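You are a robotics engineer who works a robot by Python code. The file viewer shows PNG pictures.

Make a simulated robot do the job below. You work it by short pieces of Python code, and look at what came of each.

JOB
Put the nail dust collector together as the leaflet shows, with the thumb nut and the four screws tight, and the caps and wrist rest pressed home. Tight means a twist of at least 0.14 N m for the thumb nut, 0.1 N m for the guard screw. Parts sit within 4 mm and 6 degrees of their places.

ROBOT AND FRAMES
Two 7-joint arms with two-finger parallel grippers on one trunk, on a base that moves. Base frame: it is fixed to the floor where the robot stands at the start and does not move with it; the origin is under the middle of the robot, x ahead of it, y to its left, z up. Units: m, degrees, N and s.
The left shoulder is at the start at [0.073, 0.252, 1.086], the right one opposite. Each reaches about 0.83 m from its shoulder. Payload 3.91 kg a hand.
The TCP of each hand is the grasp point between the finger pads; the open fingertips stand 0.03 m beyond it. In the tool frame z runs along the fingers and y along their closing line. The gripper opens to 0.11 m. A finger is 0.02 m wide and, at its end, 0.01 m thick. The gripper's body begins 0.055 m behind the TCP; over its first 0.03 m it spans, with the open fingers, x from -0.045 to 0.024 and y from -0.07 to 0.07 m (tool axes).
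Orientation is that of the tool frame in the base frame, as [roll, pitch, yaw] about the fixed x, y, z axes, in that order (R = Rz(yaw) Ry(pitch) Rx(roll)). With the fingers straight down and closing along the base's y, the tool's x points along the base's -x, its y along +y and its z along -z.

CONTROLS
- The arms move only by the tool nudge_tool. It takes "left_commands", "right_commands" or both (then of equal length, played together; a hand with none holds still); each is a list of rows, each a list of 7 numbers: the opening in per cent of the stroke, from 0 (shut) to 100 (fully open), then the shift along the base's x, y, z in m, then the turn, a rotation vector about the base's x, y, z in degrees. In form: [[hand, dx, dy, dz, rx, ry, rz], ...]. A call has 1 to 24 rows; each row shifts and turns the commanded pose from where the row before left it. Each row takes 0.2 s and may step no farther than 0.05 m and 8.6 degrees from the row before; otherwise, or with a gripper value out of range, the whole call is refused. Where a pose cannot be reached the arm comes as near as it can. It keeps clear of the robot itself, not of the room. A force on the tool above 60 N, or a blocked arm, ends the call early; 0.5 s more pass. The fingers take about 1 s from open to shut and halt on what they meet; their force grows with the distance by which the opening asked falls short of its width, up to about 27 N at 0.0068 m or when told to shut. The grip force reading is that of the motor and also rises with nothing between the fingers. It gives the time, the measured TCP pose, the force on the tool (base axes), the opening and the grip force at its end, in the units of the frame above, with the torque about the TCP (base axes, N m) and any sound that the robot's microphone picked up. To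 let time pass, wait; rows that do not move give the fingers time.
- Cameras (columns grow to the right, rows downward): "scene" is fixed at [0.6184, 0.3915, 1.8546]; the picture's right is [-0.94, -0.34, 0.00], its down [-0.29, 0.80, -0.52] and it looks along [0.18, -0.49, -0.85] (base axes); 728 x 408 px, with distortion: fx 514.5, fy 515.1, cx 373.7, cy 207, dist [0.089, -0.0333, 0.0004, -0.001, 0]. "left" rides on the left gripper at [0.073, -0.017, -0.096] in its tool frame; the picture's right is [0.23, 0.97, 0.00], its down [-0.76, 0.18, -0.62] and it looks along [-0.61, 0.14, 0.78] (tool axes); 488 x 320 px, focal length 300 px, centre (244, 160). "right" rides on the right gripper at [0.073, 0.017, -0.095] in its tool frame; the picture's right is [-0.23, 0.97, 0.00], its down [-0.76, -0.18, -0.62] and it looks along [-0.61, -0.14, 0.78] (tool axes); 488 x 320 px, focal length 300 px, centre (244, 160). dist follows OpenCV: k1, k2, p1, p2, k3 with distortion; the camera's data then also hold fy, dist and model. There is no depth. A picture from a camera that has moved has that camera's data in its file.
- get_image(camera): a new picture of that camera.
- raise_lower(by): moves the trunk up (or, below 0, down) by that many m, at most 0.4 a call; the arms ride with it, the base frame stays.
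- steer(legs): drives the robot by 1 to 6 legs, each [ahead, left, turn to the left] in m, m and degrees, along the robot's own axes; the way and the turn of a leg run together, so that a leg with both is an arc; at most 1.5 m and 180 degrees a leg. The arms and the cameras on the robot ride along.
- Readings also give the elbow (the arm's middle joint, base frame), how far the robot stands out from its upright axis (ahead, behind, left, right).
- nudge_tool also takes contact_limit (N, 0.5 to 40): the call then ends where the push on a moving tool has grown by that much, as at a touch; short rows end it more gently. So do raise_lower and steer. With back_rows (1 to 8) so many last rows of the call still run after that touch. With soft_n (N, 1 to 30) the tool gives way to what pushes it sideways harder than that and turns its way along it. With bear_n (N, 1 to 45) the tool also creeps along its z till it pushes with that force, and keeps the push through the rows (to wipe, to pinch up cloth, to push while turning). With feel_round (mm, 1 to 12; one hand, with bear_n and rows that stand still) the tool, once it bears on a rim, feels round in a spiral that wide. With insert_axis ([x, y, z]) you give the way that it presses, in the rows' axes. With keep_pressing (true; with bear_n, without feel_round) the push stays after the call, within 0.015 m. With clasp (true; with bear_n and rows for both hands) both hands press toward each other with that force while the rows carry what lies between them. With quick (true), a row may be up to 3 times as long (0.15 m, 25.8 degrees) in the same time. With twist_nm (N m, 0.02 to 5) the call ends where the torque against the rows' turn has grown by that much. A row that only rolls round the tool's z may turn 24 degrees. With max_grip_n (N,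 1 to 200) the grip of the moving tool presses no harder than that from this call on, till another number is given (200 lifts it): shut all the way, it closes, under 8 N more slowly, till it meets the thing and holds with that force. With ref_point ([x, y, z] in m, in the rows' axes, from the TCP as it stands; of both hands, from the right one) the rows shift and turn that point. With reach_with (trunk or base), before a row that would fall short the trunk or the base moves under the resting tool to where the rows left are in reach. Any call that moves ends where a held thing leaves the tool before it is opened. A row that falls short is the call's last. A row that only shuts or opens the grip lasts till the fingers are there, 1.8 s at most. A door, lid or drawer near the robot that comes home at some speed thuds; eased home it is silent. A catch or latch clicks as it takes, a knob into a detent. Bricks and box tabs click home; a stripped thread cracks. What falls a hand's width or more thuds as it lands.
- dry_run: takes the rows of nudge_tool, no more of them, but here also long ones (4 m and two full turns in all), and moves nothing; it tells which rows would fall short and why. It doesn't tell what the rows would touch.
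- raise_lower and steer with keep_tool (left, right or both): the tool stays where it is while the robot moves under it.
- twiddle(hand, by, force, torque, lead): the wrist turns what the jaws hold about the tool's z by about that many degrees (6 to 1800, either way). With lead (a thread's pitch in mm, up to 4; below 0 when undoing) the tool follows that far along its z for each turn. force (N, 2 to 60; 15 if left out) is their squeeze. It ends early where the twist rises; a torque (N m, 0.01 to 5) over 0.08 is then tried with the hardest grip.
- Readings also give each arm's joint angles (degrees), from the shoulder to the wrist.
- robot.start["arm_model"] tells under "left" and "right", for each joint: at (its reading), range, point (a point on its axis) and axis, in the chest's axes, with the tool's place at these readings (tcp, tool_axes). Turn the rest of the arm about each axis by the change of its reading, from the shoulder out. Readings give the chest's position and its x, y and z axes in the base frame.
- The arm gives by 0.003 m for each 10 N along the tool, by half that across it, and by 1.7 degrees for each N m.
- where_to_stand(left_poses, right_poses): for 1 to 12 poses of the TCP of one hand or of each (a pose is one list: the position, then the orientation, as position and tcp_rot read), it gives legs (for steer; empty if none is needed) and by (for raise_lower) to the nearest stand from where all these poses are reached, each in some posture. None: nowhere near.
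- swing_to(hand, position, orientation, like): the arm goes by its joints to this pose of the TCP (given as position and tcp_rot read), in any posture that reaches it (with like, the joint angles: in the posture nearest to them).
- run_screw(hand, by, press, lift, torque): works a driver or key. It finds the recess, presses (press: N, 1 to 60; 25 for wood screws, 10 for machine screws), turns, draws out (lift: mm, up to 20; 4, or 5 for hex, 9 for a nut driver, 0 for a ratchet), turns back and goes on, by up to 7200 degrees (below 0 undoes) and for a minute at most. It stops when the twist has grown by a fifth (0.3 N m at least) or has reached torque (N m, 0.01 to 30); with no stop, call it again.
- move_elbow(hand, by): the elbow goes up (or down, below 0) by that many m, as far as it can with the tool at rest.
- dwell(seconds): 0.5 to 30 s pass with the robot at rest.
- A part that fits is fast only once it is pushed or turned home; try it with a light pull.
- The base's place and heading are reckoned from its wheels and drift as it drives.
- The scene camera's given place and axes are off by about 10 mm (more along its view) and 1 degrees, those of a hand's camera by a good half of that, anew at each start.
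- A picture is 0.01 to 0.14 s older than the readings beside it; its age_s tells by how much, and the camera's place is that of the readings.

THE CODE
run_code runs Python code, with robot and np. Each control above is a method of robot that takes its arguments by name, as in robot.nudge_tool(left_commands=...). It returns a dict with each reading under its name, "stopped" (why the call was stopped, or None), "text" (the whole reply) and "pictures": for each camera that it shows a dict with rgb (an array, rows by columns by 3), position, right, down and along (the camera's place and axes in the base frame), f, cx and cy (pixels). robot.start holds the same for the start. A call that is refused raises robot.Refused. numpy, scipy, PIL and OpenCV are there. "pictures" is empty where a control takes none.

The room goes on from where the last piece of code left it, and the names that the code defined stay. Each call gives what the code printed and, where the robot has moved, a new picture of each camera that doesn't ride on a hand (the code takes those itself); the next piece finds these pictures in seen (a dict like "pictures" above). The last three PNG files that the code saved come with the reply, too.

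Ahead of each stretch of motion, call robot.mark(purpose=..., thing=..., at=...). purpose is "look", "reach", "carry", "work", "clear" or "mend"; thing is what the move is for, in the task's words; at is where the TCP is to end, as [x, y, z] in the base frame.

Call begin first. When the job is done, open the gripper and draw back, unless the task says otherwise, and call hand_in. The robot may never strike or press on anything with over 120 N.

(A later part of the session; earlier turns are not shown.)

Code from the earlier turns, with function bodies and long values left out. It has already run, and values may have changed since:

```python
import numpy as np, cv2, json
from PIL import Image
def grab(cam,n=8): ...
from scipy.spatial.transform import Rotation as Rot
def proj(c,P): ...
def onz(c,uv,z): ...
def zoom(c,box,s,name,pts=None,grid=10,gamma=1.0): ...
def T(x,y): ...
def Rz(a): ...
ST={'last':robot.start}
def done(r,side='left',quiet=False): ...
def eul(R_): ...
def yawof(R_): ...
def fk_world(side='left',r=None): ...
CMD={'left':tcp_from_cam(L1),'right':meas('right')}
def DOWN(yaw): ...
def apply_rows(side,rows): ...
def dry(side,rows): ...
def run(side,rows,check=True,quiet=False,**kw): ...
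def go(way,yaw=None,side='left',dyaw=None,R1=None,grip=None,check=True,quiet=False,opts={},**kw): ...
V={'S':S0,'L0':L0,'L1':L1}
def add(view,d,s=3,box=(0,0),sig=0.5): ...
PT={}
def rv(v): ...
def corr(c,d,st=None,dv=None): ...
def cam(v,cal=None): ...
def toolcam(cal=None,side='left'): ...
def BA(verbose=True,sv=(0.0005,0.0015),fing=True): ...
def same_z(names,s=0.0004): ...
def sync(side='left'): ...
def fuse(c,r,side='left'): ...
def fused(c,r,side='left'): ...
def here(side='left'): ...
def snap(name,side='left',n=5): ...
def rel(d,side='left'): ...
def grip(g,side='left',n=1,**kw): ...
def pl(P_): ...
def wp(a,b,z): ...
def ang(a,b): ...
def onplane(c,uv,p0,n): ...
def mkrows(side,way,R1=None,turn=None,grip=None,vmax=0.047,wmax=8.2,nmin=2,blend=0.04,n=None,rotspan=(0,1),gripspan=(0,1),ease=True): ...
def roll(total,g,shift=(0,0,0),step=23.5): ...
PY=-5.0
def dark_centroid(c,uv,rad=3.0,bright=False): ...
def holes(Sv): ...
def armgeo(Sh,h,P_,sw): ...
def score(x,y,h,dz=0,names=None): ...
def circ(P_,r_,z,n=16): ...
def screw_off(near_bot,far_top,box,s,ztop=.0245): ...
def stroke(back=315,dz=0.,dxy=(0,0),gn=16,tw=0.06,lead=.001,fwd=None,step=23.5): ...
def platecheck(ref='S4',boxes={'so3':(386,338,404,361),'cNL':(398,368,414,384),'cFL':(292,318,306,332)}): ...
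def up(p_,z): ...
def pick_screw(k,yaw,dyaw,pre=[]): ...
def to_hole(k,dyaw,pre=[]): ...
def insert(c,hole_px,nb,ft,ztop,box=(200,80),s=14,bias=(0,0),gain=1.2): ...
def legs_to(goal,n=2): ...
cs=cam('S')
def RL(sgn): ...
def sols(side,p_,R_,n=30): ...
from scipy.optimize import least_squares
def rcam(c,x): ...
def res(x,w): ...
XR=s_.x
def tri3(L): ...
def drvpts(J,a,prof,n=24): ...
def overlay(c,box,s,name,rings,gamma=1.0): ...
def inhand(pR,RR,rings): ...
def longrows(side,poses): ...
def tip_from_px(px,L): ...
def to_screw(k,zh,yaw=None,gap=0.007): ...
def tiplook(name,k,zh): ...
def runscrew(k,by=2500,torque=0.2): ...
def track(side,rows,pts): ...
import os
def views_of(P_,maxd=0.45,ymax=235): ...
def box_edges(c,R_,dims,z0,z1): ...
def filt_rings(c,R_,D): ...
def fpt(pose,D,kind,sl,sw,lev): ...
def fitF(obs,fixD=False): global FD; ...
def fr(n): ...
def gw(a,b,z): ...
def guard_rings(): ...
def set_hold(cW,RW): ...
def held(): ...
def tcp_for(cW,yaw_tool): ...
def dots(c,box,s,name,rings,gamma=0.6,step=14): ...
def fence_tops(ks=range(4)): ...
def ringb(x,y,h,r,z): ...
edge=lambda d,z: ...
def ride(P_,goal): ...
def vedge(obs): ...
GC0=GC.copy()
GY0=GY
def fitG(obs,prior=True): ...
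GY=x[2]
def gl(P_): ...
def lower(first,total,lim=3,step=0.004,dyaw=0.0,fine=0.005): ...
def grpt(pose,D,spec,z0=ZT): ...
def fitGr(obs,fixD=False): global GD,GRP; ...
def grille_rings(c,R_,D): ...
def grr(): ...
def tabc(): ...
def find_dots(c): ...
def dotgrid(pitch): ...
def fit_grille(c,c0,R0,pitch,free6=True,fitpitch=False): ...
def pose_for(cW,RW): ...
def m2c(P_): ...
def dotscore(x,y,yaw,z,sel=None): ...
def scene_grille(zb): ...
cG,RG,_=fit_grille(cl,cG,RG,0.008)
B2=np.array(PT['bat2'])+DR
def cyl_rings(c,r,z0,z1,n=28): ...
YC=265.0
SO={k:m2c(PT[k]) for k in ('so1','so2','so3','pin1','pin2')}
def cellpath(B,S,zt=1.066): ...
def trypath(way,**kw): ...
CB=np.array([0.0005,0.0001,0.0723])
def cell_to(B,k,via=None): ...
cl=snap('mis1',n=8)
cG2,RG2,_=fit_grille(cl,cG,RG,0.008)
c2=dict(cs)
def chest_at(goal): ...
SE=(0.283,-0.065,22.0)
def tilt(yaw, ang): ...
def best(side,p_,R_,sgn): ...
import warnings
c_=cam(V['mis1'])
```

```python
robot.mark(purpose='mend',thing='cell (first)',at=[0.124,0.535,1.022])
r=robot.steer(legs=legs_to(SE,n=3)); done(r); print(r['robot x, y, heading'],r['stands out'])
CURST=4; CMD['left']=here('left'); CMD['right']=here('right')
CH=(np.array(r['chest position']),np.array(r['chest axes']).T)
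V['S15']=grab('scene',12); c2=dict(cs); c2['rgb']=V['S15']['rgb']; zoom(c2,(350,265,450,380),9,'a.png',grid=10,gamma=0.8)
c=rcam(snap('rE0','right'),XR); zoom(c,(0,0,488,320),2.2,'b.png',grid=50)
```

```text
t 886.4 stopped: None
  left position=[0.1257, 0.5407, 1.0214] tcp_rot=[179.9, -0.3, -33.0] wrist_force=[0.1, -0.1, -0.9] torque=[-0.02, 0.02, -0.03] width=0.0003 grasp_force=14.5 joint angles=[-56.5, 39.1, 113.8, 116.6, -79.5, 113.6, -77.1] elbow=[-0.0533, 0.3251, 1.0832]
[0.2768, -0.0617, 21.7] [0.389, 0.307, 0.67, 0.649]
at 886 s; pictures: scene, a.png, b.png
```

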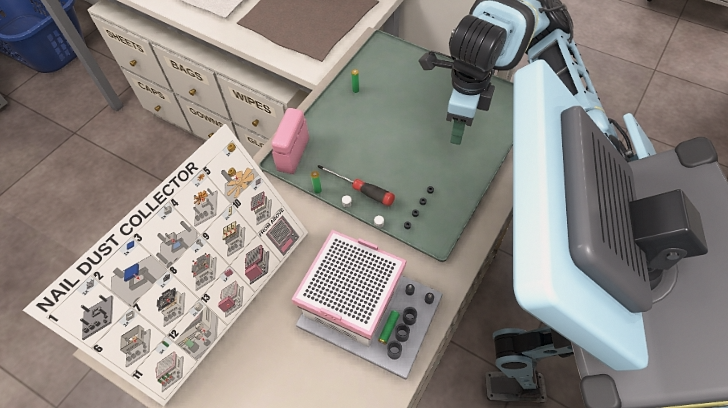

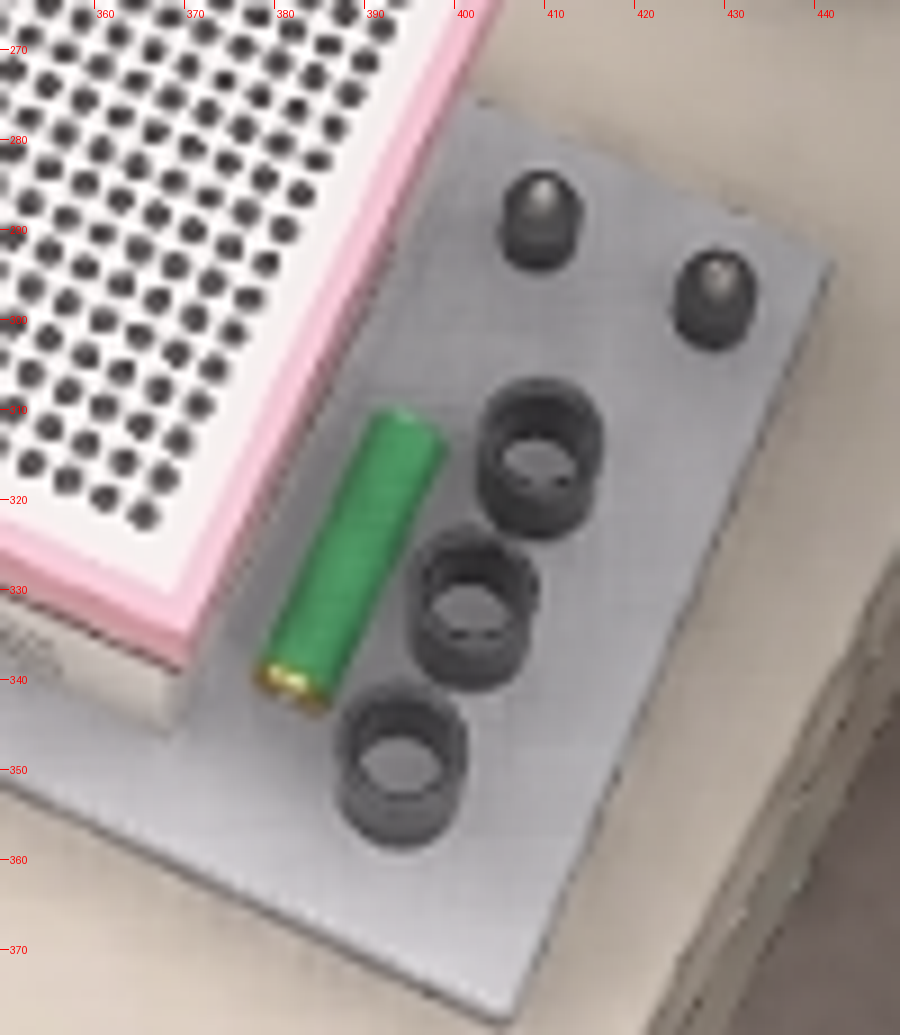

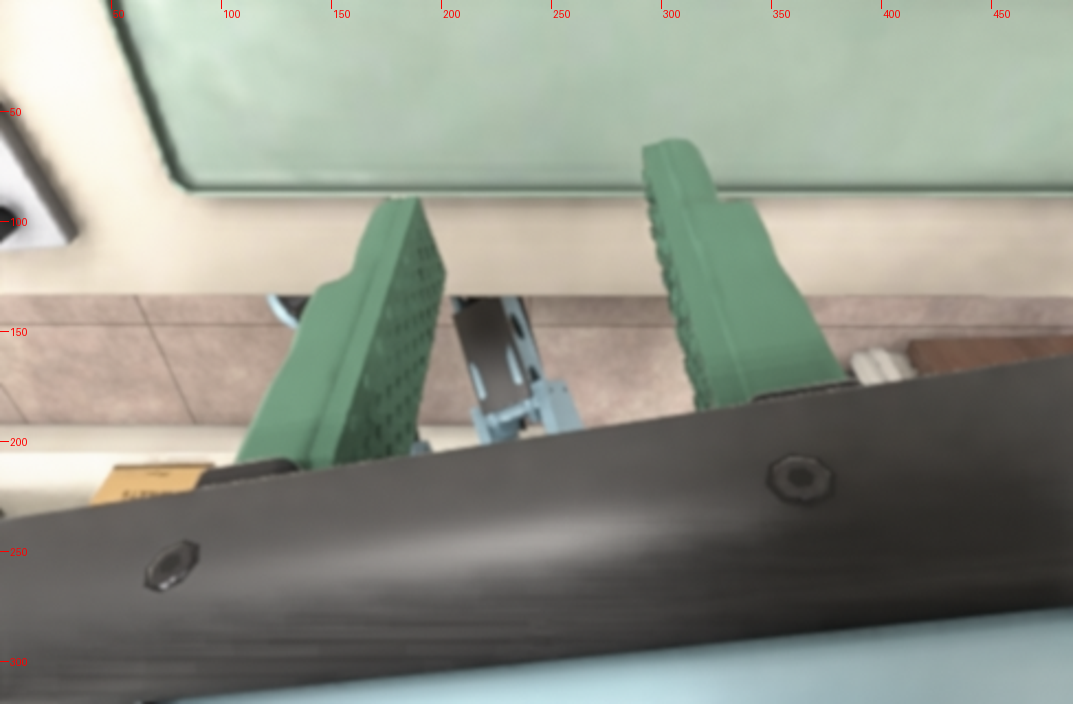

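```python
PSW=np.array([0.55,0.27,1.07])
b_=best('left',PSW,DOWN(275),1); print(b_)
robot.mark(purpose='mend',thing='cell (first)',at=[float(x) for x in PSW])
try:
    r=robot.swing_to(hand='left',position=[float(x) for x in PSW],orientation=[180.,0.,-85.],like=[float(x) for x in b_[0][0]]); done(r); CMD['left']=(here('left')[0],DOWN(275))
except robot.Refused as e: print('refused',e)
```

```text
[([138, 50, -74, 125, -64, 107, -27], [0.37, 0.5, 1.16], 8), ([162, 50, -103, 125, -58, 92, -35], [0.33, 0.49, 1.23], 8)]
t 894.4 stopped: None
  left position=[0.549, 0.2709, 1.0696] tcp_rot=[-180.0, -0.3, -85.1] wrist_force=[0.1, -0.4, 0.1] torque=[0.02, 0.0, -0.01] width=0.0003 grasp_force=14.4 joint angles=[134.8, 49.5, -70.2, 124.6, -64.2, 108.7, -26.0] elbow=[0.3776, 0.5038, 1.1475]
at 894 s; pictures: scene
```

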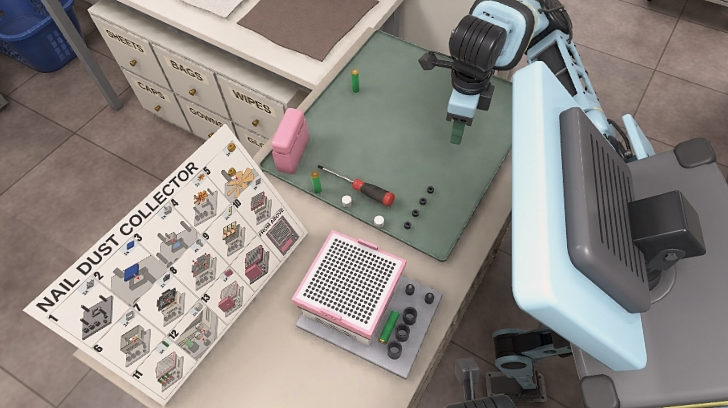

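```python
for px in [(395.3,312.3),(381.8,340.5)]: print('cell end (plate)',np.round(pl(onz(cs,px,0.883)),4))
# start from the map again for this stand
GC=GC0.copy(); GY=GY0+0.2; DZ=0.0
def pw(a,b,z): return m2c(wp(a,b,z))       # plate -> current frame
def PYc(): return PY+GY-GY0
def Rlean(beta): return Rz(PYc())@Rot.from_euler('y',-beta,degrees=True).as_matrix()@DOWN(270)
FT=np.array([0,-0.060,0.030])   # tip centre of the finger on the housing's side, hand wide open
Rl=Rlean(5); print(Rl.round(3))
tg=pw(-0.0905,-0.036,0.997)-Rl@FT; print(tg)
robot.mark(purpose='mend',thing='cell (first)',at=[float(x) for x in tg])
r=go([np.array([0.61,0.10,1.06]),tg],R1=Rl,grip=100,vmax=0.035,blend=0.06)
cl=snap('push_hov',n=8)
feat=np.array([m2c(PT[k]) for k in ('pin1','pin2','so1','so2','so3','cNL')])
zoom(cl,(0,0,488,320),2.2,'a.png',pts=proj(cl,feat),grid=50,gamma=0.8)
cGe,RGe,_=fit_grille(cl,gw(0,0,0.9585),Rz(GY),0.008)
```

```text
cell end (plate) [-0.0904 -0.0093  0.883 ]
cell end (plate) [-0.0896  0.052   0.883 ]
[[-0.084 -0.993  0.087]
 [-0.996  0.083 -0.007]
 [-0.    -0.087 -0.996]]
[0.6447 0.0243 1.0217]
t 897.0 stopped: None
  left position=[0.6447, 0.024, 1.0209] tcp_rot=[-175.2, 0.1, -94.5] wrist_force=[-0.3, 0.2, -0.8] torque=[-0.01, 0.0, 0.0] width=0.1086 grasp_force=0.2 joint angles=[138.4, 5.8, -83.3, 106.3, -75.6, 92.0, -14.6] elbow=[0.5488, 0.3213, 1.1844]
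  >> left joints allow a turn about the tool's z of: [160.0, -200.0]
  cam-tcp [0.6448 0.0239 1.0214] yaw 265.5 minus cmd mm [ 0.2 -0.4 -0.3] deg [0.17 0.2  0.32]
dots 41 of 47 rms 0.15 shift mm [-0.97 -3.57  0.66] rot deg [-0.   -0.18 -0.12] pitch 8.0
at 897 s; pictures: scene, a.png
```

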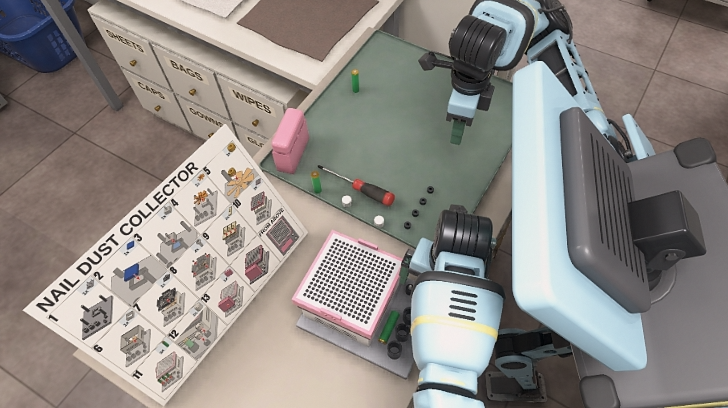

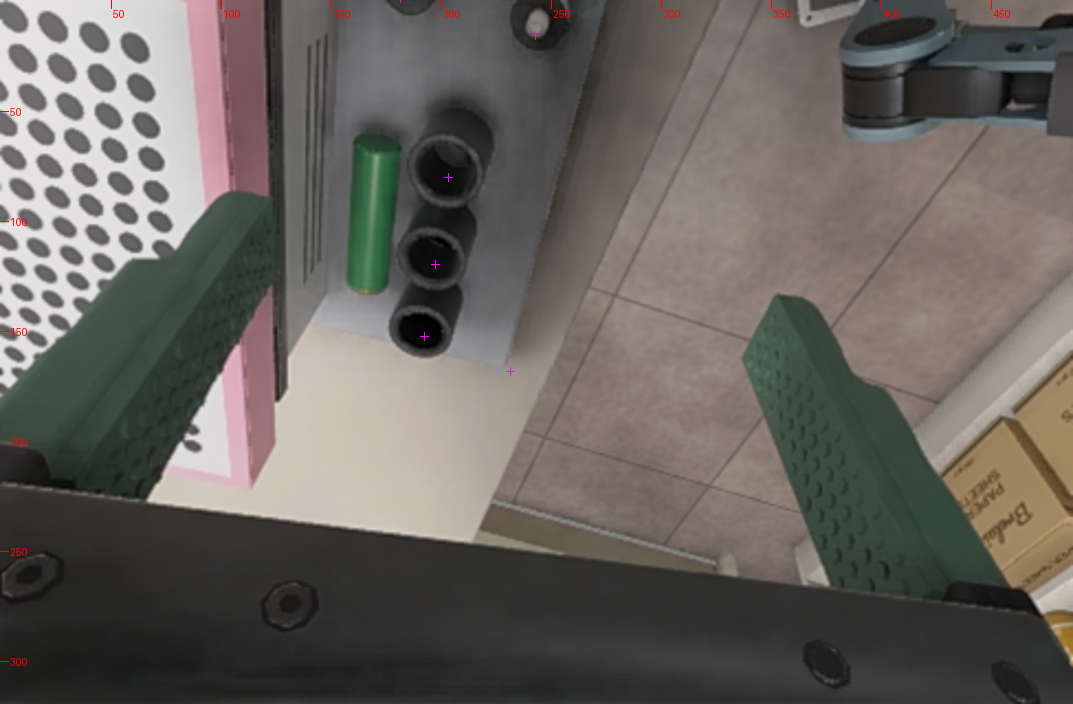

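```python
zoom(cl,(130,0,270,175),6.5,'a.png',grid=5,gamma=0.6)
```

```text
at 897 s; pictures: a.png
```

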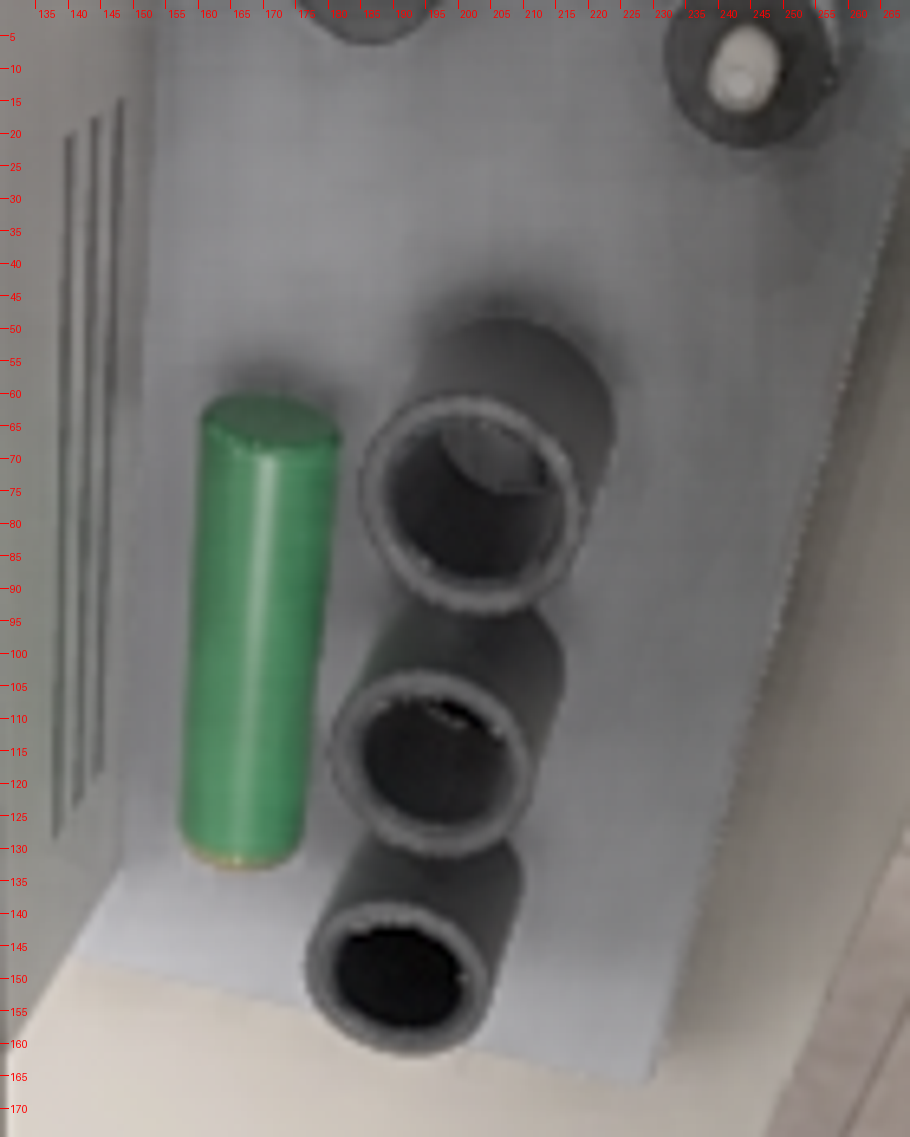

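```python
def fitP(obs,upd=True):
    global GC,GY,DZ
    def res(x):
        return np.concatenate([proj(c_,np.r_[x[:2],x[3]]+Rz(x[2]-GY0)@(np.array(PT[k])-np.r_[GC0,0]))[0]-px for c_,k,px in obs]+[[x[3]/0.0015,(x[2]-GY)/0.5]])
    s_=least_squares(res,[GC[0],GC[1],GY,0],x_scale=[.001,.001,1,.001]); print(np.round(s_.x,4),s_.fun.round(1))
    if upd: GC=s_.x[:2].copy(); GY=s_.x[2]; DZ=s_.x[3]
fitP([(cl,'so1',(202.1,76.8)),(cl,'so2',(195.7,117)),(cl,'so3',(190.7,149.8)),(cl,'cNL',(229.8,166.2)),(cl,'pin1',(243.3,12))])
print('grille says',cGe[:2],yawof(RGe)-360)
def c2p(P_): return pl(np.r_[GC0,0]+Rz(GY0-GY)@(np.array(P_)-np.r_[GC,DZ]))
print('cell bottom end',np.round(c2p(onz(cl,(171.2,64.7),0.8805+DZ)),4),np.round(c2p(onz(cl,(171.2,64.7),0.883+DZ)),4))
print('cell gold end',np.round(c2p(onz(cl,(166.7,127.3),0.8805+DZ)),4))
print('housing foot',np.round(c2p(onz(cl,(148,133),0.8715+DZ)),4),np.round(c2p(onz(cl,(153,5),0.8715+DZ)),4),'cNL',np.round(pl(PT['cNL']),4),[np.round(pl(PT[k]),4) for k in ('so1','so2','so3','pin1','pin2')])
cb=cam(V['mis1'])
rg=[np.array([pw(-0.0900+0.009*np.cos(t),y_,0.8805+0.009*np.sin(t)) for t in np.linspace(0,2*np.pi,16,endpoint=False)]) for y_ in (-0.0105,0.0535)]
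rg+=[cyl_rings(m2c(PT[k]),rr,0.901+DZ,0)[0] for k in ('so1','so2','so3') for rr in (0.0105,0.0132)]
dots(cl,(140,40,240,170),8,'a.png',rg,gamma=0.6,step=40)
```

```text
[ 0.8007  0.0443 -5.5196  0.    ] [ 0.2  0.1  0.4 -0.2  0.2  0.1  0.1  0.3 -0.8 -0.2  0.  -1. ]
grille says [0.7987 0.0442] -5.159984348000933
cell bottom end [-0.0888 -0.0086  0.8805] [-0.0894 -0.0097  0.883 ]
cell gold end [-0.0893  0.0535  0.8805]
housing foot [-0.069   0.072   0.8715] [-0.0693 -0.0477  0.8715] cNL [-0.1572  0.0907  0.8714] [array([-0.1178, -0.0142,  0.9007]), array([-0.1177,  0.0218,  0.9009]), array([-0.1175,  0.0575,  0.9007]), array([-0.1375, -0.0656,  0.899 ]), array([-0.0957, -0.066 ,  0.8993])]
at 897 s; pictures: a.png
```

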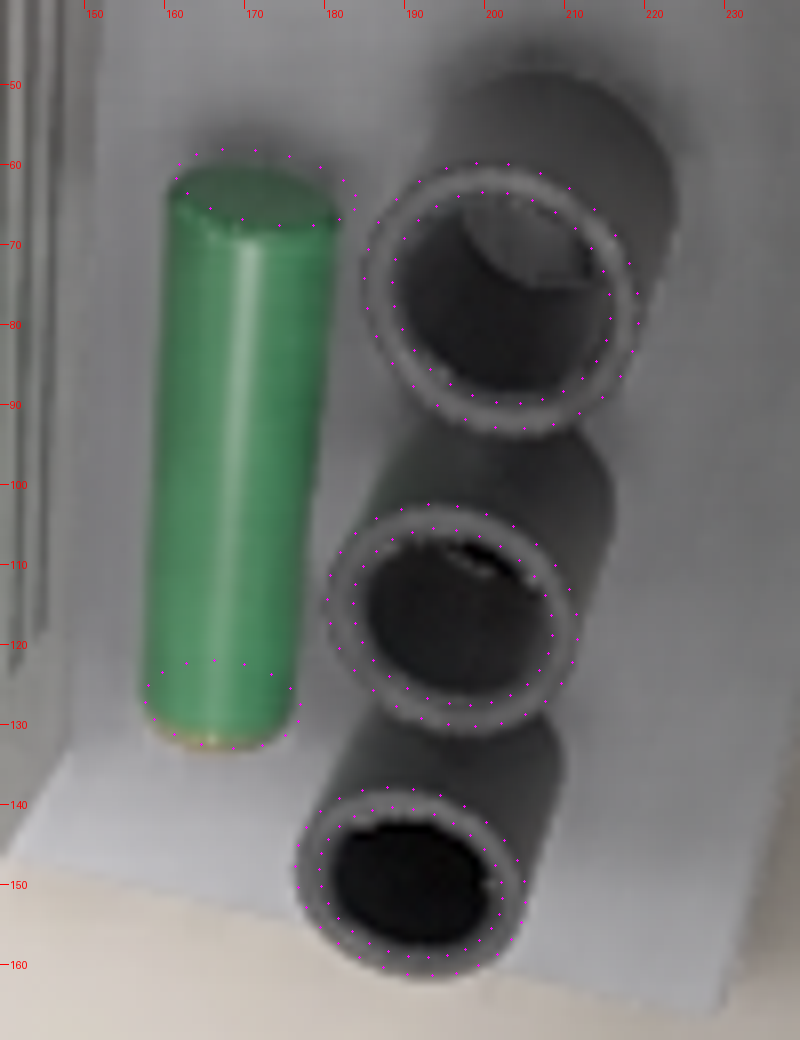

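```python
Rl=Rlean(5)
def fpos(a,b,z): return pw(a,b,z)-Rl@FT
def fnow():
    p_,R_=here('left'); return np.round(c2p(p_+R_@FT),4)
print(fnow())
robot.mark(purpose='mend',thing='cell (first)',at=[float(x) for x in fpos(-0.0897,0.0313,0.877)])
r=go([fpos(-0.096,-0.036,0.985),fpos(-0.096,-0.036,0.915)],R1=Rl,rotspan=(0,0.3),vmax=0.018,blend=0.005)
print(fnow())
cl=snap('push_mid',n=6); zoom(cl,(60,0,330,240),4,'a.png',grid=20,gamma=0.7)
```

```text
[-0.0914 -0.0333  0.9964]
t 899.1 stopped: None
  left position=[0.6404, 0.0245, 0.9403] tcp_rot=[-175.2, 0.1, -95.1] wrist_force=[-0.4, 0.2, -0.3] torque=[0.03, 0.0, 0.01] width=0.1086 grasp_force=0.1 joint angles=[132.3, 5.7, -91.2, 111.0, -84.3, 85.1, -11.7] elbow=[0.5599, 0.3263, 1.1476]
  >> left joints allow a turn about the tool's z of: [160.0, -200.0]
  cam-tcp [0.6405 0.0234 0.9405] yaw 265.0 minus cmd mm [0.5 0.8 0.8] deg [0.18 0.16 0.24]
[-0.0957 -0.0349  0.9156]
at 899 s; pictures: scene, a.png
```

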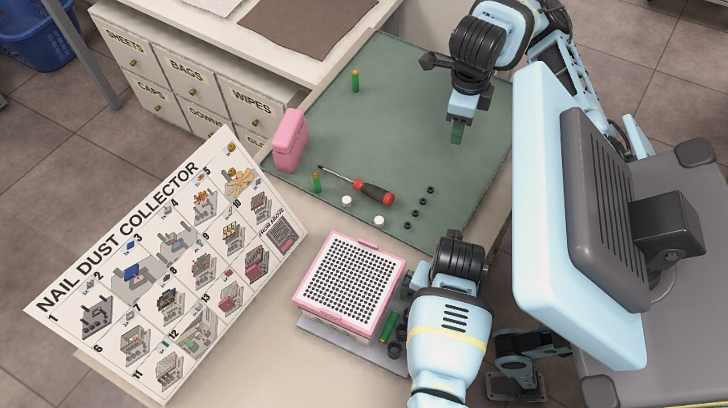

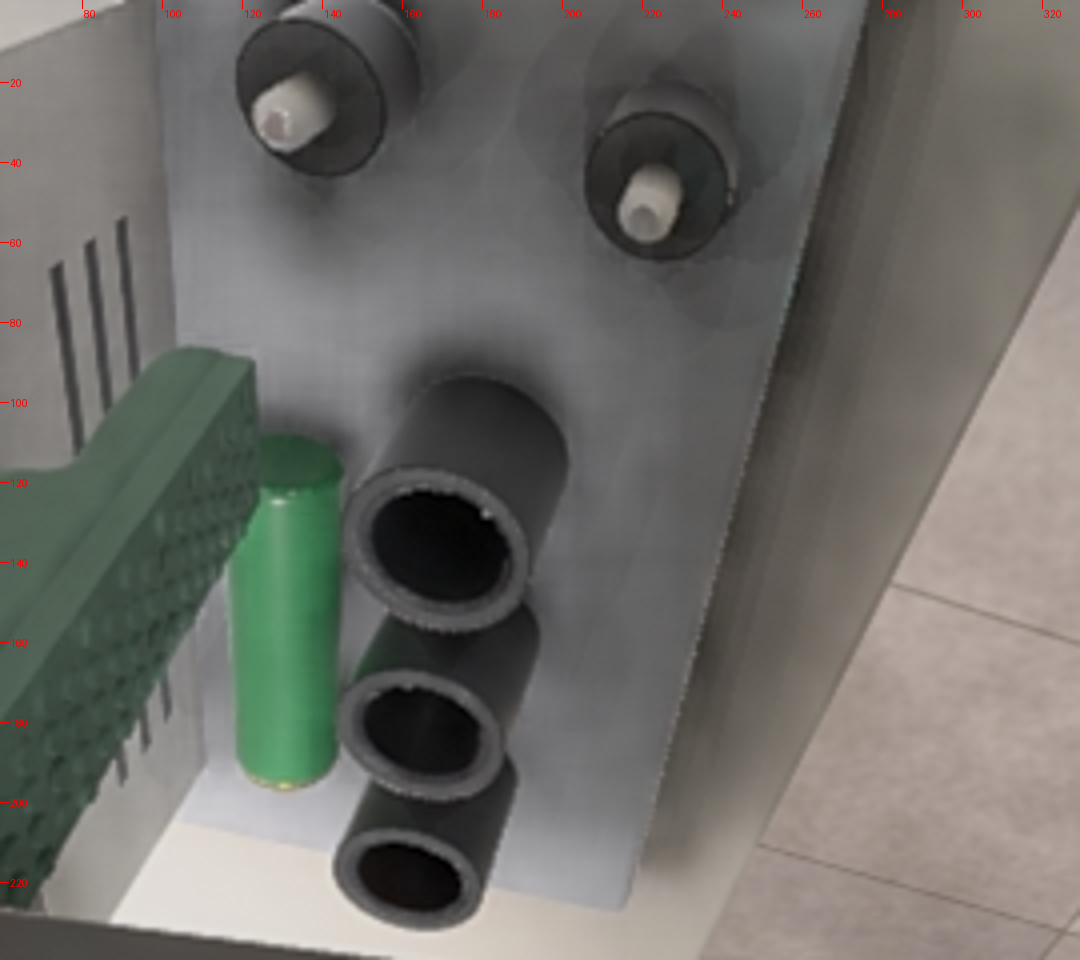

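```python
r=go([fpos(-0.0945,-0.034,0.885),fpos(-0.0905,-0.028,0.8772),fpos(-0.0902,0.003,0.8772)],vmax=0.006,ease=False,blend=0.006,opts=dict(contact_limit=4))
print(fnow())
cl=snap('push_1',n=6); zoom(cl,(60,0,330,240),4,'a.png',grid=20,gamma=0.7)
V['S16']=grab('scene',8); c2=dict(cs); c2['rgb']=V['S16']['rgb']; zoom(c2,(340,280,440,390),8,'b.png',grid=10,gamma=0.8)
```

```text
t 902.3 stopped: None
  left position=[0.6498, 0.0603, 0.9018] tcp_rot=[-175.2, 0.1, -95.1] wrist_force=[-0.2, 0.0, 0.4] torque=[-0.02, 0.02, 0.03] width=0.1086 grasp_force=0.0 joint angles=[128.5, 11.4, -95.3, 113.0, -89.4, 82.4, -15.4] elbow=[0.5496, 0.3563, 1.1219]
  >> left joints allow a turn about the tool's z of: [150.0, -180.0]
  cam-tcp [0.6502 0.0604 0.9017] yaw 264.9 minus cmd mm [ 0.8 -0.5 -0.2] deg [0.08 0.19 0.22]
[-0.0895  0.0028  0.8768]
at 902 s; pictures: scene, a.png, b.png
```

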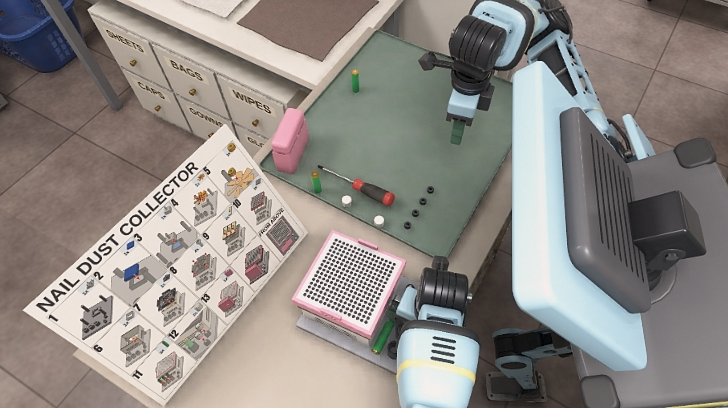

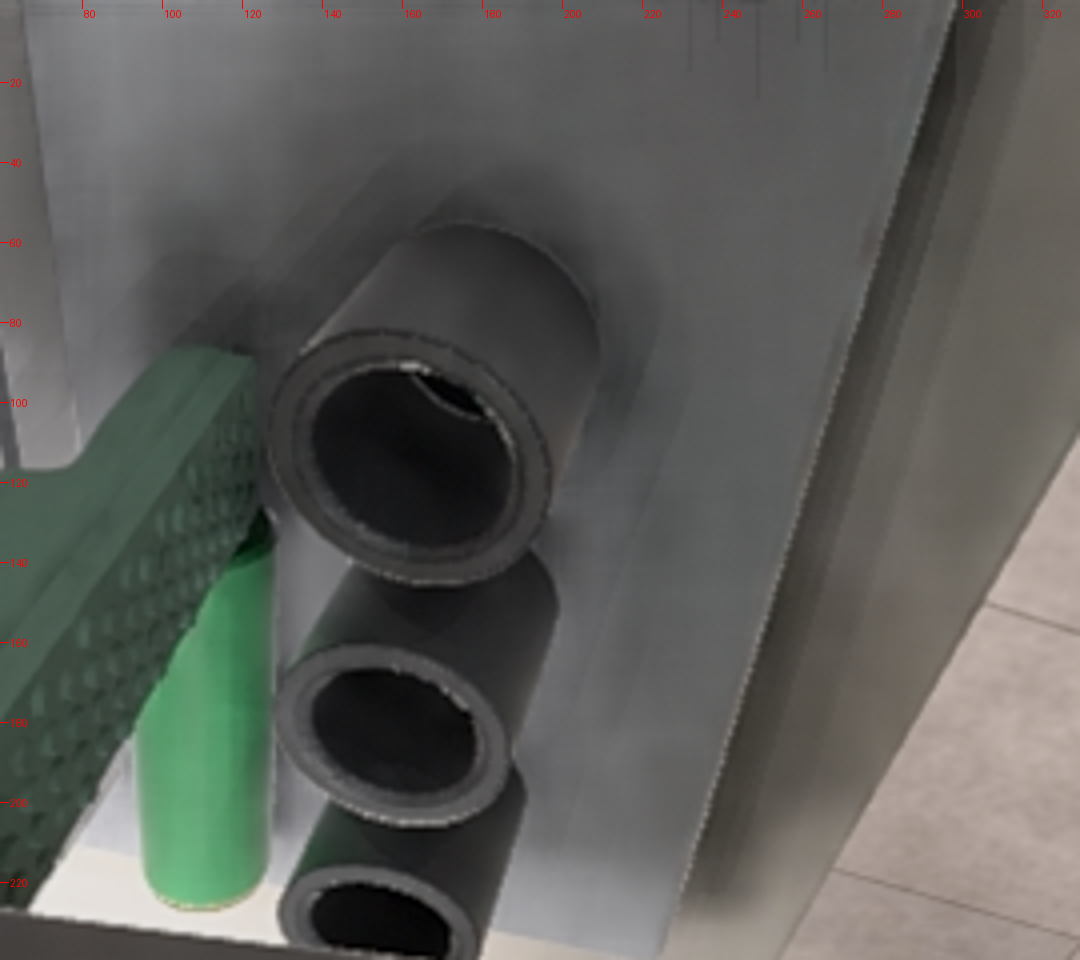

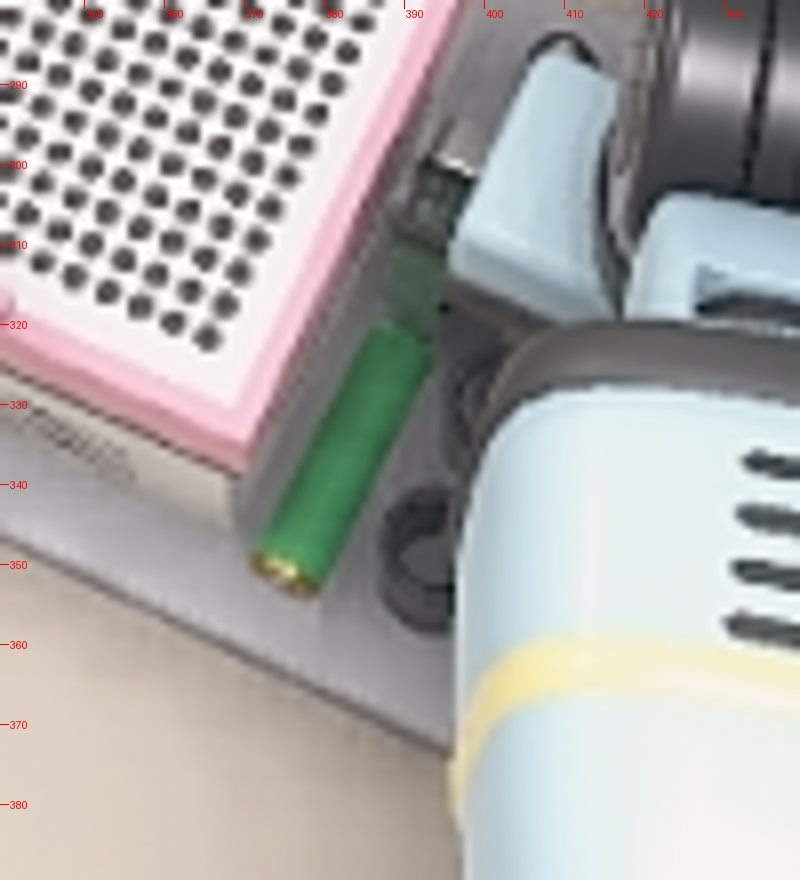

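```python
print([np.round(pl(onz(cs,px,0.8805)),4) for px in [(389.5,322),(375.2,351)]])
r=go([fpos(-0.0893,0.0315,0.8772)],vmax=0.005,ease=False,opts=dict(contact_limit=4))
print(fnow())
cl=snap('push_2',n=6); zoom(cl,(60,0,330,240),4,'a.png',grid=20,gamma=0.7)
V['S16']=grab('scene',8); c2=dict(cs); c2['rgb']=V['S16']['rgb']; zoom(c2,(335,300,415,390),10,'b.png',grid=5,gamma=0.8)
```

```text
[array([-0.0878,  0.0124,  0.8805]), array([-0.0863,  0.0745,  0.8805])]
t 904.0 stopped: None
  left position=[0.6529, 0.0884, 0.9025] tcp_rot=[-175.0, 0.1, -95.2] wrist_force=[-0.9, 0.6, 0.2] torque=[0.0, -0.01, -0.02] width=0.1086 grasp_force=0.1 joint angles=[128.9, 15.9, -95.9, 114.6, -89.4, 81.9, -18.6] elbow=[0.5352, 0.3786, 1.123]
  >> left joints allow a turn about the tool's z of: [150.0, -190.0]
  cam-tcp [0.6532 0.0881 0.9019] yaw 264.7 minus cmd mm [ 0.3 -1.1 -0. ] deg [ 0.05 -0.04  0.02]
[-0.0889  0.0305  0.8772]
at 904 s; pictures: scene, a.png, b.png
```

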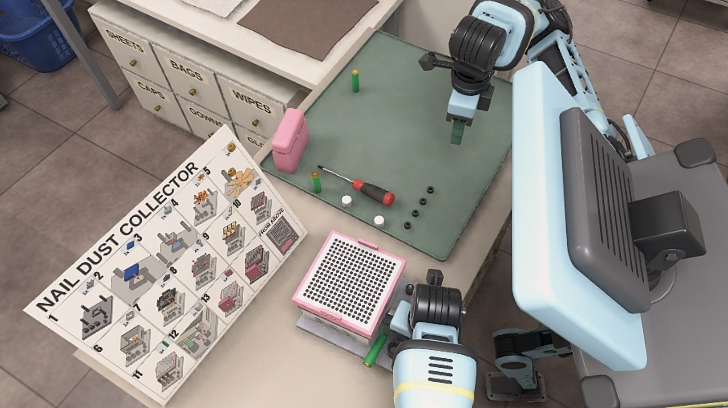

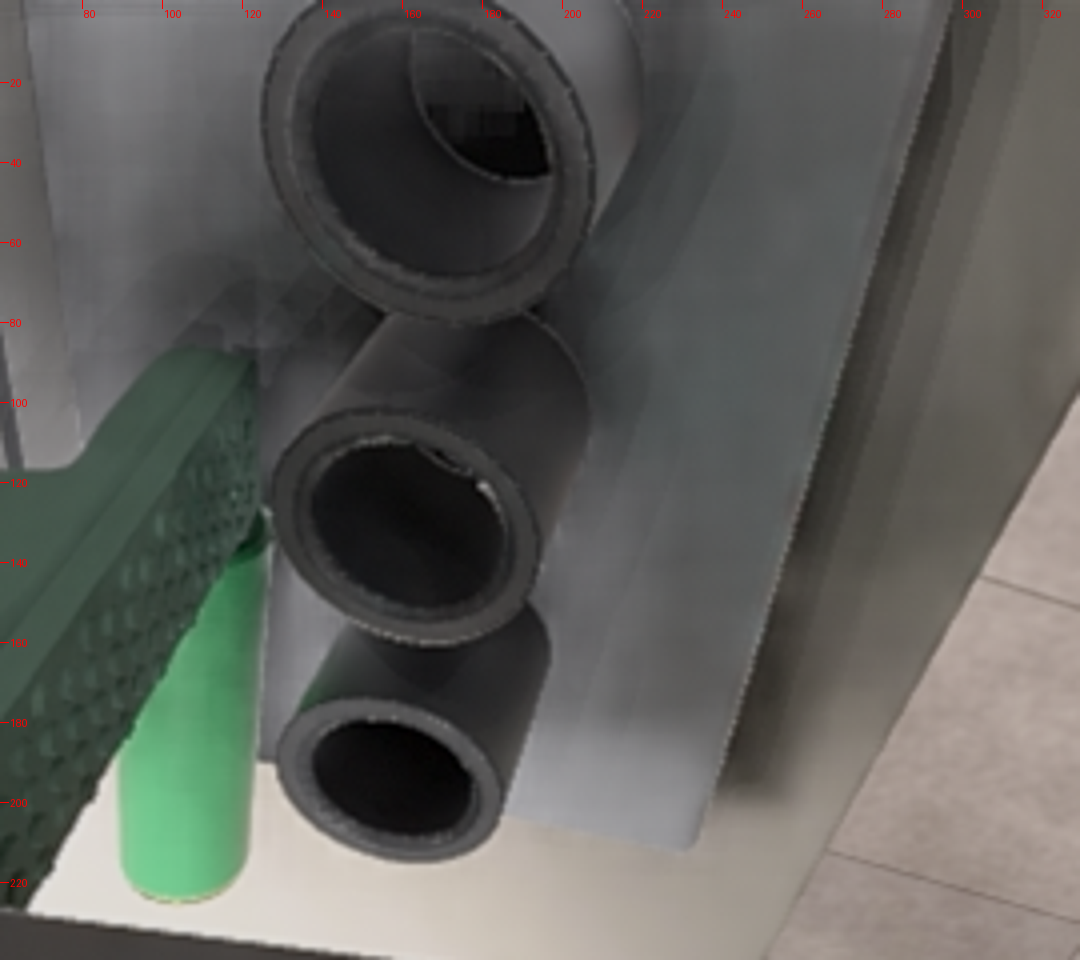

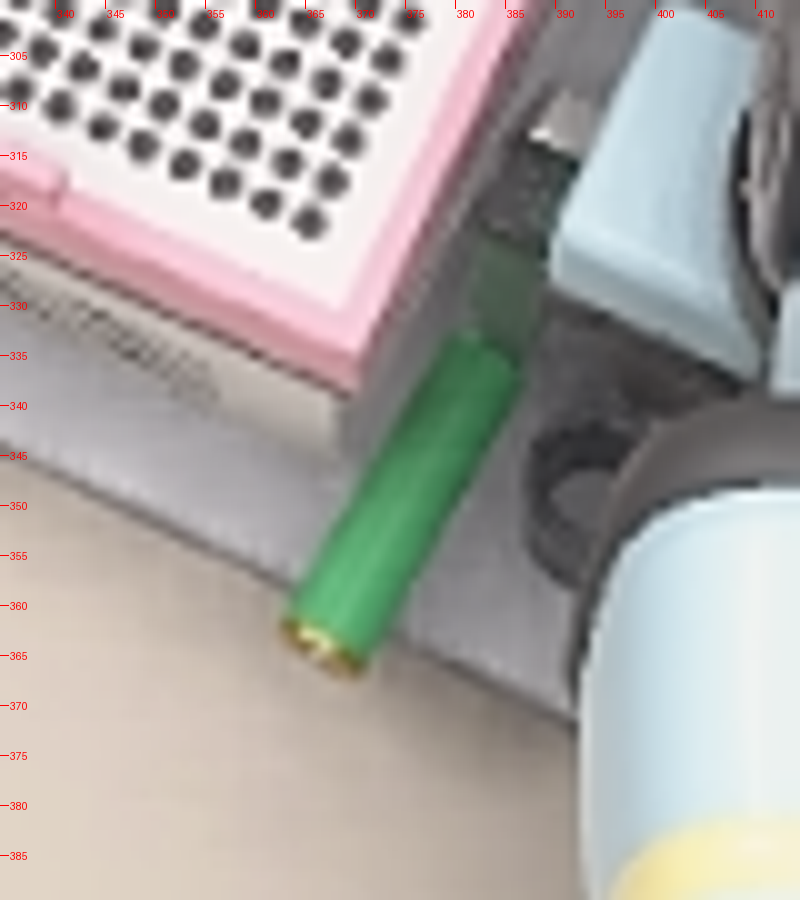

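```python
e0=pl(onz(cs,(383,335.3),0.881)); e1=pl(onz(cs,(366.7,364.3),0.881)); print(e0,e1)
ang=np.degrees(np.arctan2(e1[1]-e0[1],e1[0]-e0[0])); print('axis azimuth in plate',ang)
ALP=64.0
Rg=tilt(PYc()+ang+180,ALP); print(Rg.round(3))
aC=Rz(PYc()+ang)@[1,0,0]
gold=pw(e1[0]+0.001,e1[1]+0.001,0.881)
tipG=gold-aC*0.020+np.array([0,0,0.003]); PG=tipG-Rg[:,2]*0.030; PRE=PG-Rg[:,2]*0.040; print(PG,PRE)
robot.mark(purpose='mend',thing='cell (first)',at=[float(x) for x in PG])
r=go([fpos(-0.0900,0.027,0.880),fpos(-0.0905,0.027,0.905),fpos(-0.099,0.027,0.92),fpos(-0.099,0.027,1.0)],vmax=0.02,blend=0.006,quiet=True)
rows=mkrows('left',[pw(-0.11,0.17,1.02),PRE],R1=Rg,grip=28,gripspan=(0,0.55),rotspan=(0.05,0.85),vmax=0.03,blend=0.05)
tr=track('left',rows,[(0,0,0.03)]); print(np.round([c2p(t) for t in tr],3))
r=run('left',rows)
cl=snap('cell_pre',n=8)
rg=[np.array([gold-aC*s+0.009*(np.cos(t)*np.cross(aC,[0,0,1])+np.sin(t)*np.array([0,0,1])) for t in np.linspace(0,2*np.pi,16,endpoint=False)]) for s in (0,0.063)]
rg+=[cyl_rings(m2c(PT[k]),0.0132,0.901+DZ,0)[0] for k in ('so2','so3')]+[np.array([pw(-0.157,0.0907,0.8715),pw(-0.03,0.0907,0.8715)])]
dots(cl,(150,20,350,180),5.4,'a.png',rg,gamma=0.7,step=30)
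```

```text
[-0.0873  0.0415  0.881 ] [-0.0825  0.1032  0.881 ]
axis azimuth in plate 85.58619858498166
[[-0.074 -0.986 -0.151]
 [-0.432  0.168 -0.886]
 [ 0.899  0.    -0.438]]
[0.7307 0.162  0.8972] [0.7367 0.1975 0.9147]
[[-0.157  0.031  0.995]
 [-0.153  0.043  0.994]
 [-0.145  0.061  0.994]
 [-0.138  0.079  0.994]
 [-0.13   0.098  0.995]
 [-0.123  0.116  0.995]
 [-0.114  0.132  0.99 ]
 [-0.104  0.139  0.975]
 [-0.097  0.135  0.956]
 [-0.091  0.128  0.937]
 [-0.086  0.124  0.92 ]
 [-0.082  0.122  0.908]
 [-0.081  0.12   0.903]
 [-0.08   0.12   0.902]]
t 909.6 stopped: None
  left position=[0.7393, 0.1976, 0.9154] tcp_rot=[179.9, -63.9, -99.8] wrist_force=[-0.5, 0.0, 0.0] torque=[0.01, -0.02, -0.03] width=0.0311 grasp_force=0.1 joint angles=[100.5, 30.2, -69.6, 75.0, -46.5, 83.5, -81.9] elbow=[0.4683, 0.4365, 0.9832]
  >> left joints allow a turn about the tool's z of: [100.0, -290.0]
  cam-tcp [0.7387 0.1967 0.9159] yaw 260.3 minus cmd mm [ 1.9 -0.7  1.2] deg [ 0.03  0.01 -0.04]
at 910 s; pictures: scene, a.png
```

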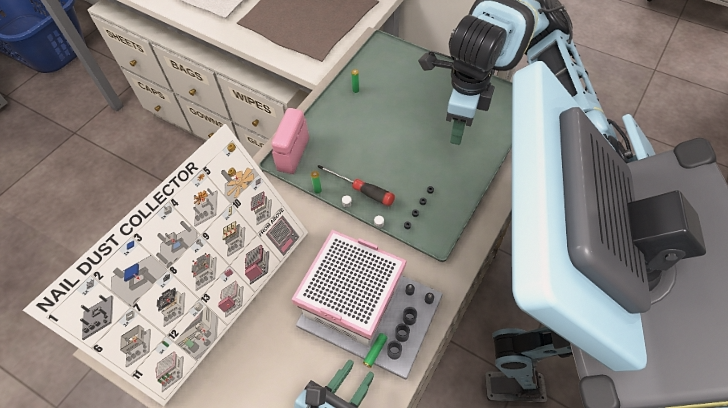

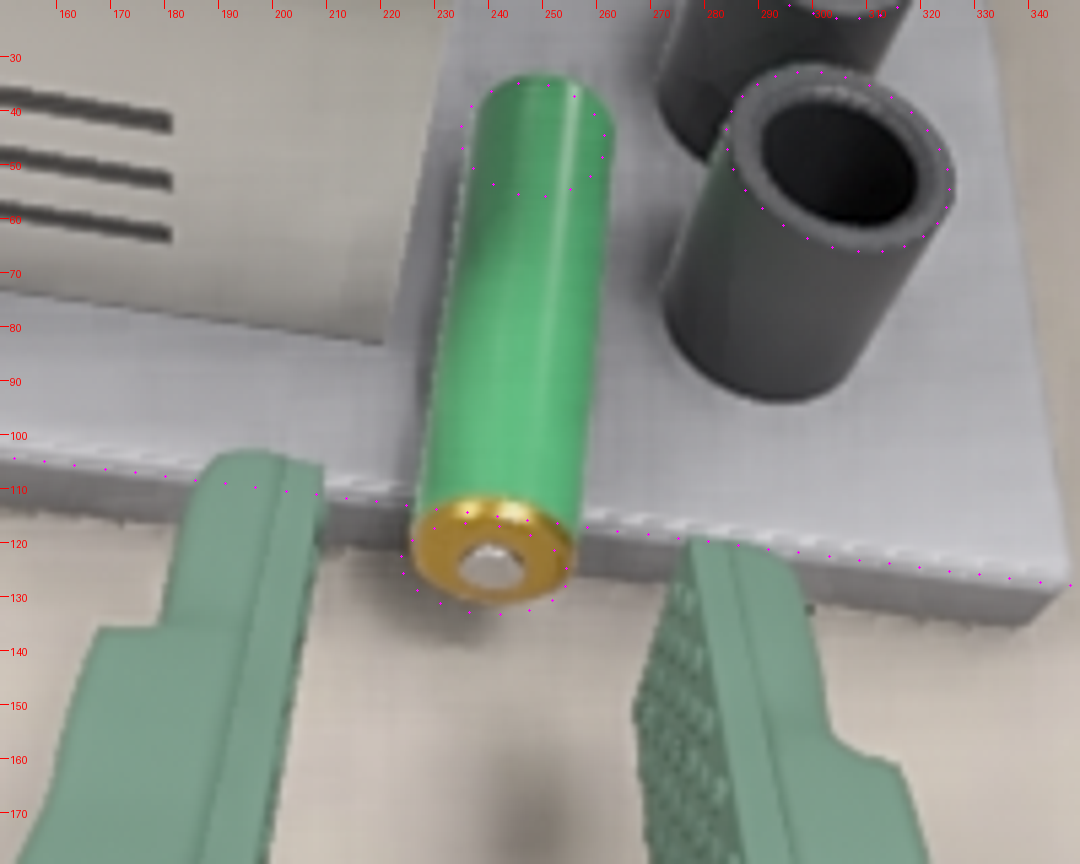

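```python
pL,RLL=here('left'); PG2=PG+np.array([0.0008,-0.001,0.001]); d=PG2-pL; d[0]*=1.0
r=go([CMD['left'][0]+d+np.array([0.0008,0,0.0005])],vmax=0.007,ease=False,opts=dict(contact_limit=3))
pL,RLL=here('left'); print('tips',np.round(c2p(pL+RLL[:,2]*0.03),4))
cl=snap('cell_in',n=8); dots(cl,(170,20,330,200),5.4,'a.png',rg,gamma=0.7,step=30)
```

```text
t 911.6 stopped: None
  left position=[0.7305, 0.1619, 0.8975] tcp_rot=[179.9, -63.9, -99.8] wrist_force=[0.6, 0.7, 0.2] torque=[-0.01, -0.01, -0.01] width=0.0311 grasp_force=0.1 joint angles=[98.5, 29.1, -71.7, 79.5, -47.8, 77.8, -80.6] elbow=[0.4674, 0.4353, 0.9764]
  >> left joints allow a turn about the tool's z of: [100.0, -300.0]
  cam-tcp [0.7301 0.161  0.8978] yaw 260.3 minus cmd mm [-0.2 -0.7  0.3] deg [ 0.04  0.03 -0.09]
tips [-0.0835  0.0833  0.8846]
at 912 s; pictures: scene, a.png
```

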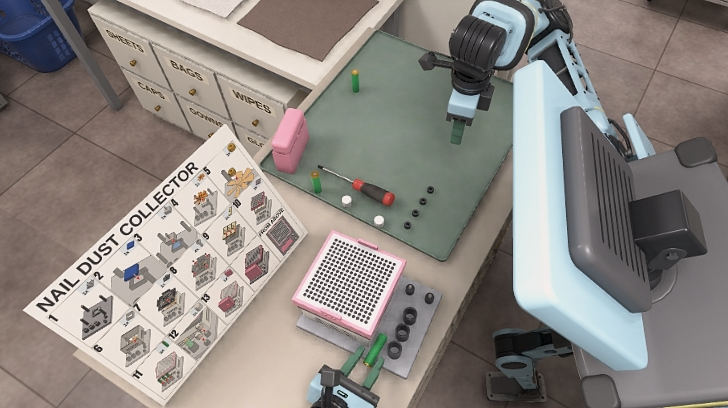

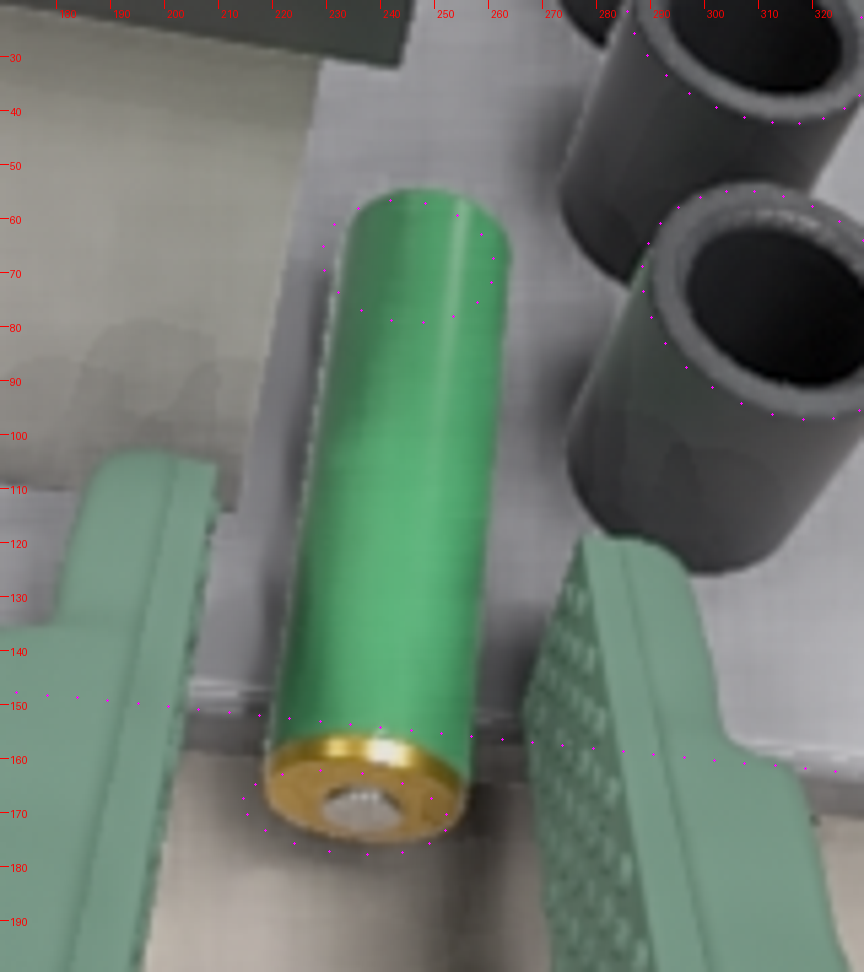

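```python
r=grip(0,n=2,max_grip_n=200)
cl=snap('cell_g',n=6); pL,RLL=here('left')
CMD['left']=(pL,CMD['left'][1])
r=go([pL+aC*0.004+np.array([-0.002,0,0.012])],vmax=0.006,opts=dict(contact_limit=5))
cl2=snap('cell_g2',n=6)
ims=[]
for c_ in (cl,cl2):
    zoom(c_,(205,45,280,185),7,'x.png',grid=5,gamma=0.8); ims.append(Image.open('x.png').copy())
W_=Image.new('RGB',(ims[0].width*2,ims[0].height)); W_.paste(ims[0],(0,0)); W_.paste(ims[1],(ims[0].width,0)); W_.save('a.png'); os.remove('x.png')
```

```text
t 912.6 stopped: None
  left position=[0.7305, 0.162, 0.8975] tcp_rot=[179.9, -63.9, -99.8] wrist_force=[0.1, 0.4, 0.9] torque=[-0.01, -0.01, 0.0] width=0.0169 grasp_force=27.0 joint angles=[98.6, 29.1, -71.7, 79.5, -47.8, 77.8, -80.5] elbow=[0.4674, 0.4353, 0.9764]
  >> left joints allow a turn about the tool's z of: [100.0, -300.0]
  cam-tcp [0.7302 0.1611 0.898 ] yaw 260.3 minus cmd mm [-0.2 -0.6  0.5] deg [ 0.05  0.03 -0.08]
t 913.8 stopped: None
  left position=[0.7285, 0.165, 0.9089] tcp_rot=[-180.0, -63.9, -99.8] wrist_force=[-0.1, 0.4, -0.6] torque=[0.04, 0.0, 0.03] width=0.0169 grasp_force=27.0 joint angles=[99.4, 29.7, -71.1, 80.3, -47.4, 78.3, -79.4] elbow=[0.4707, 0.4345, 0.9816]
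  >> left joints allow a turn about the tool's z of: [100.0, -290.0]
  cam-tcp [0.7289 0.1638 0.9095] yaw 260.3 minus cmd mm [-0.  -1.2 -0.5] deg [ 0.1  -0.02 -0.03]
at 914 s; pictures: scene, a.png
```

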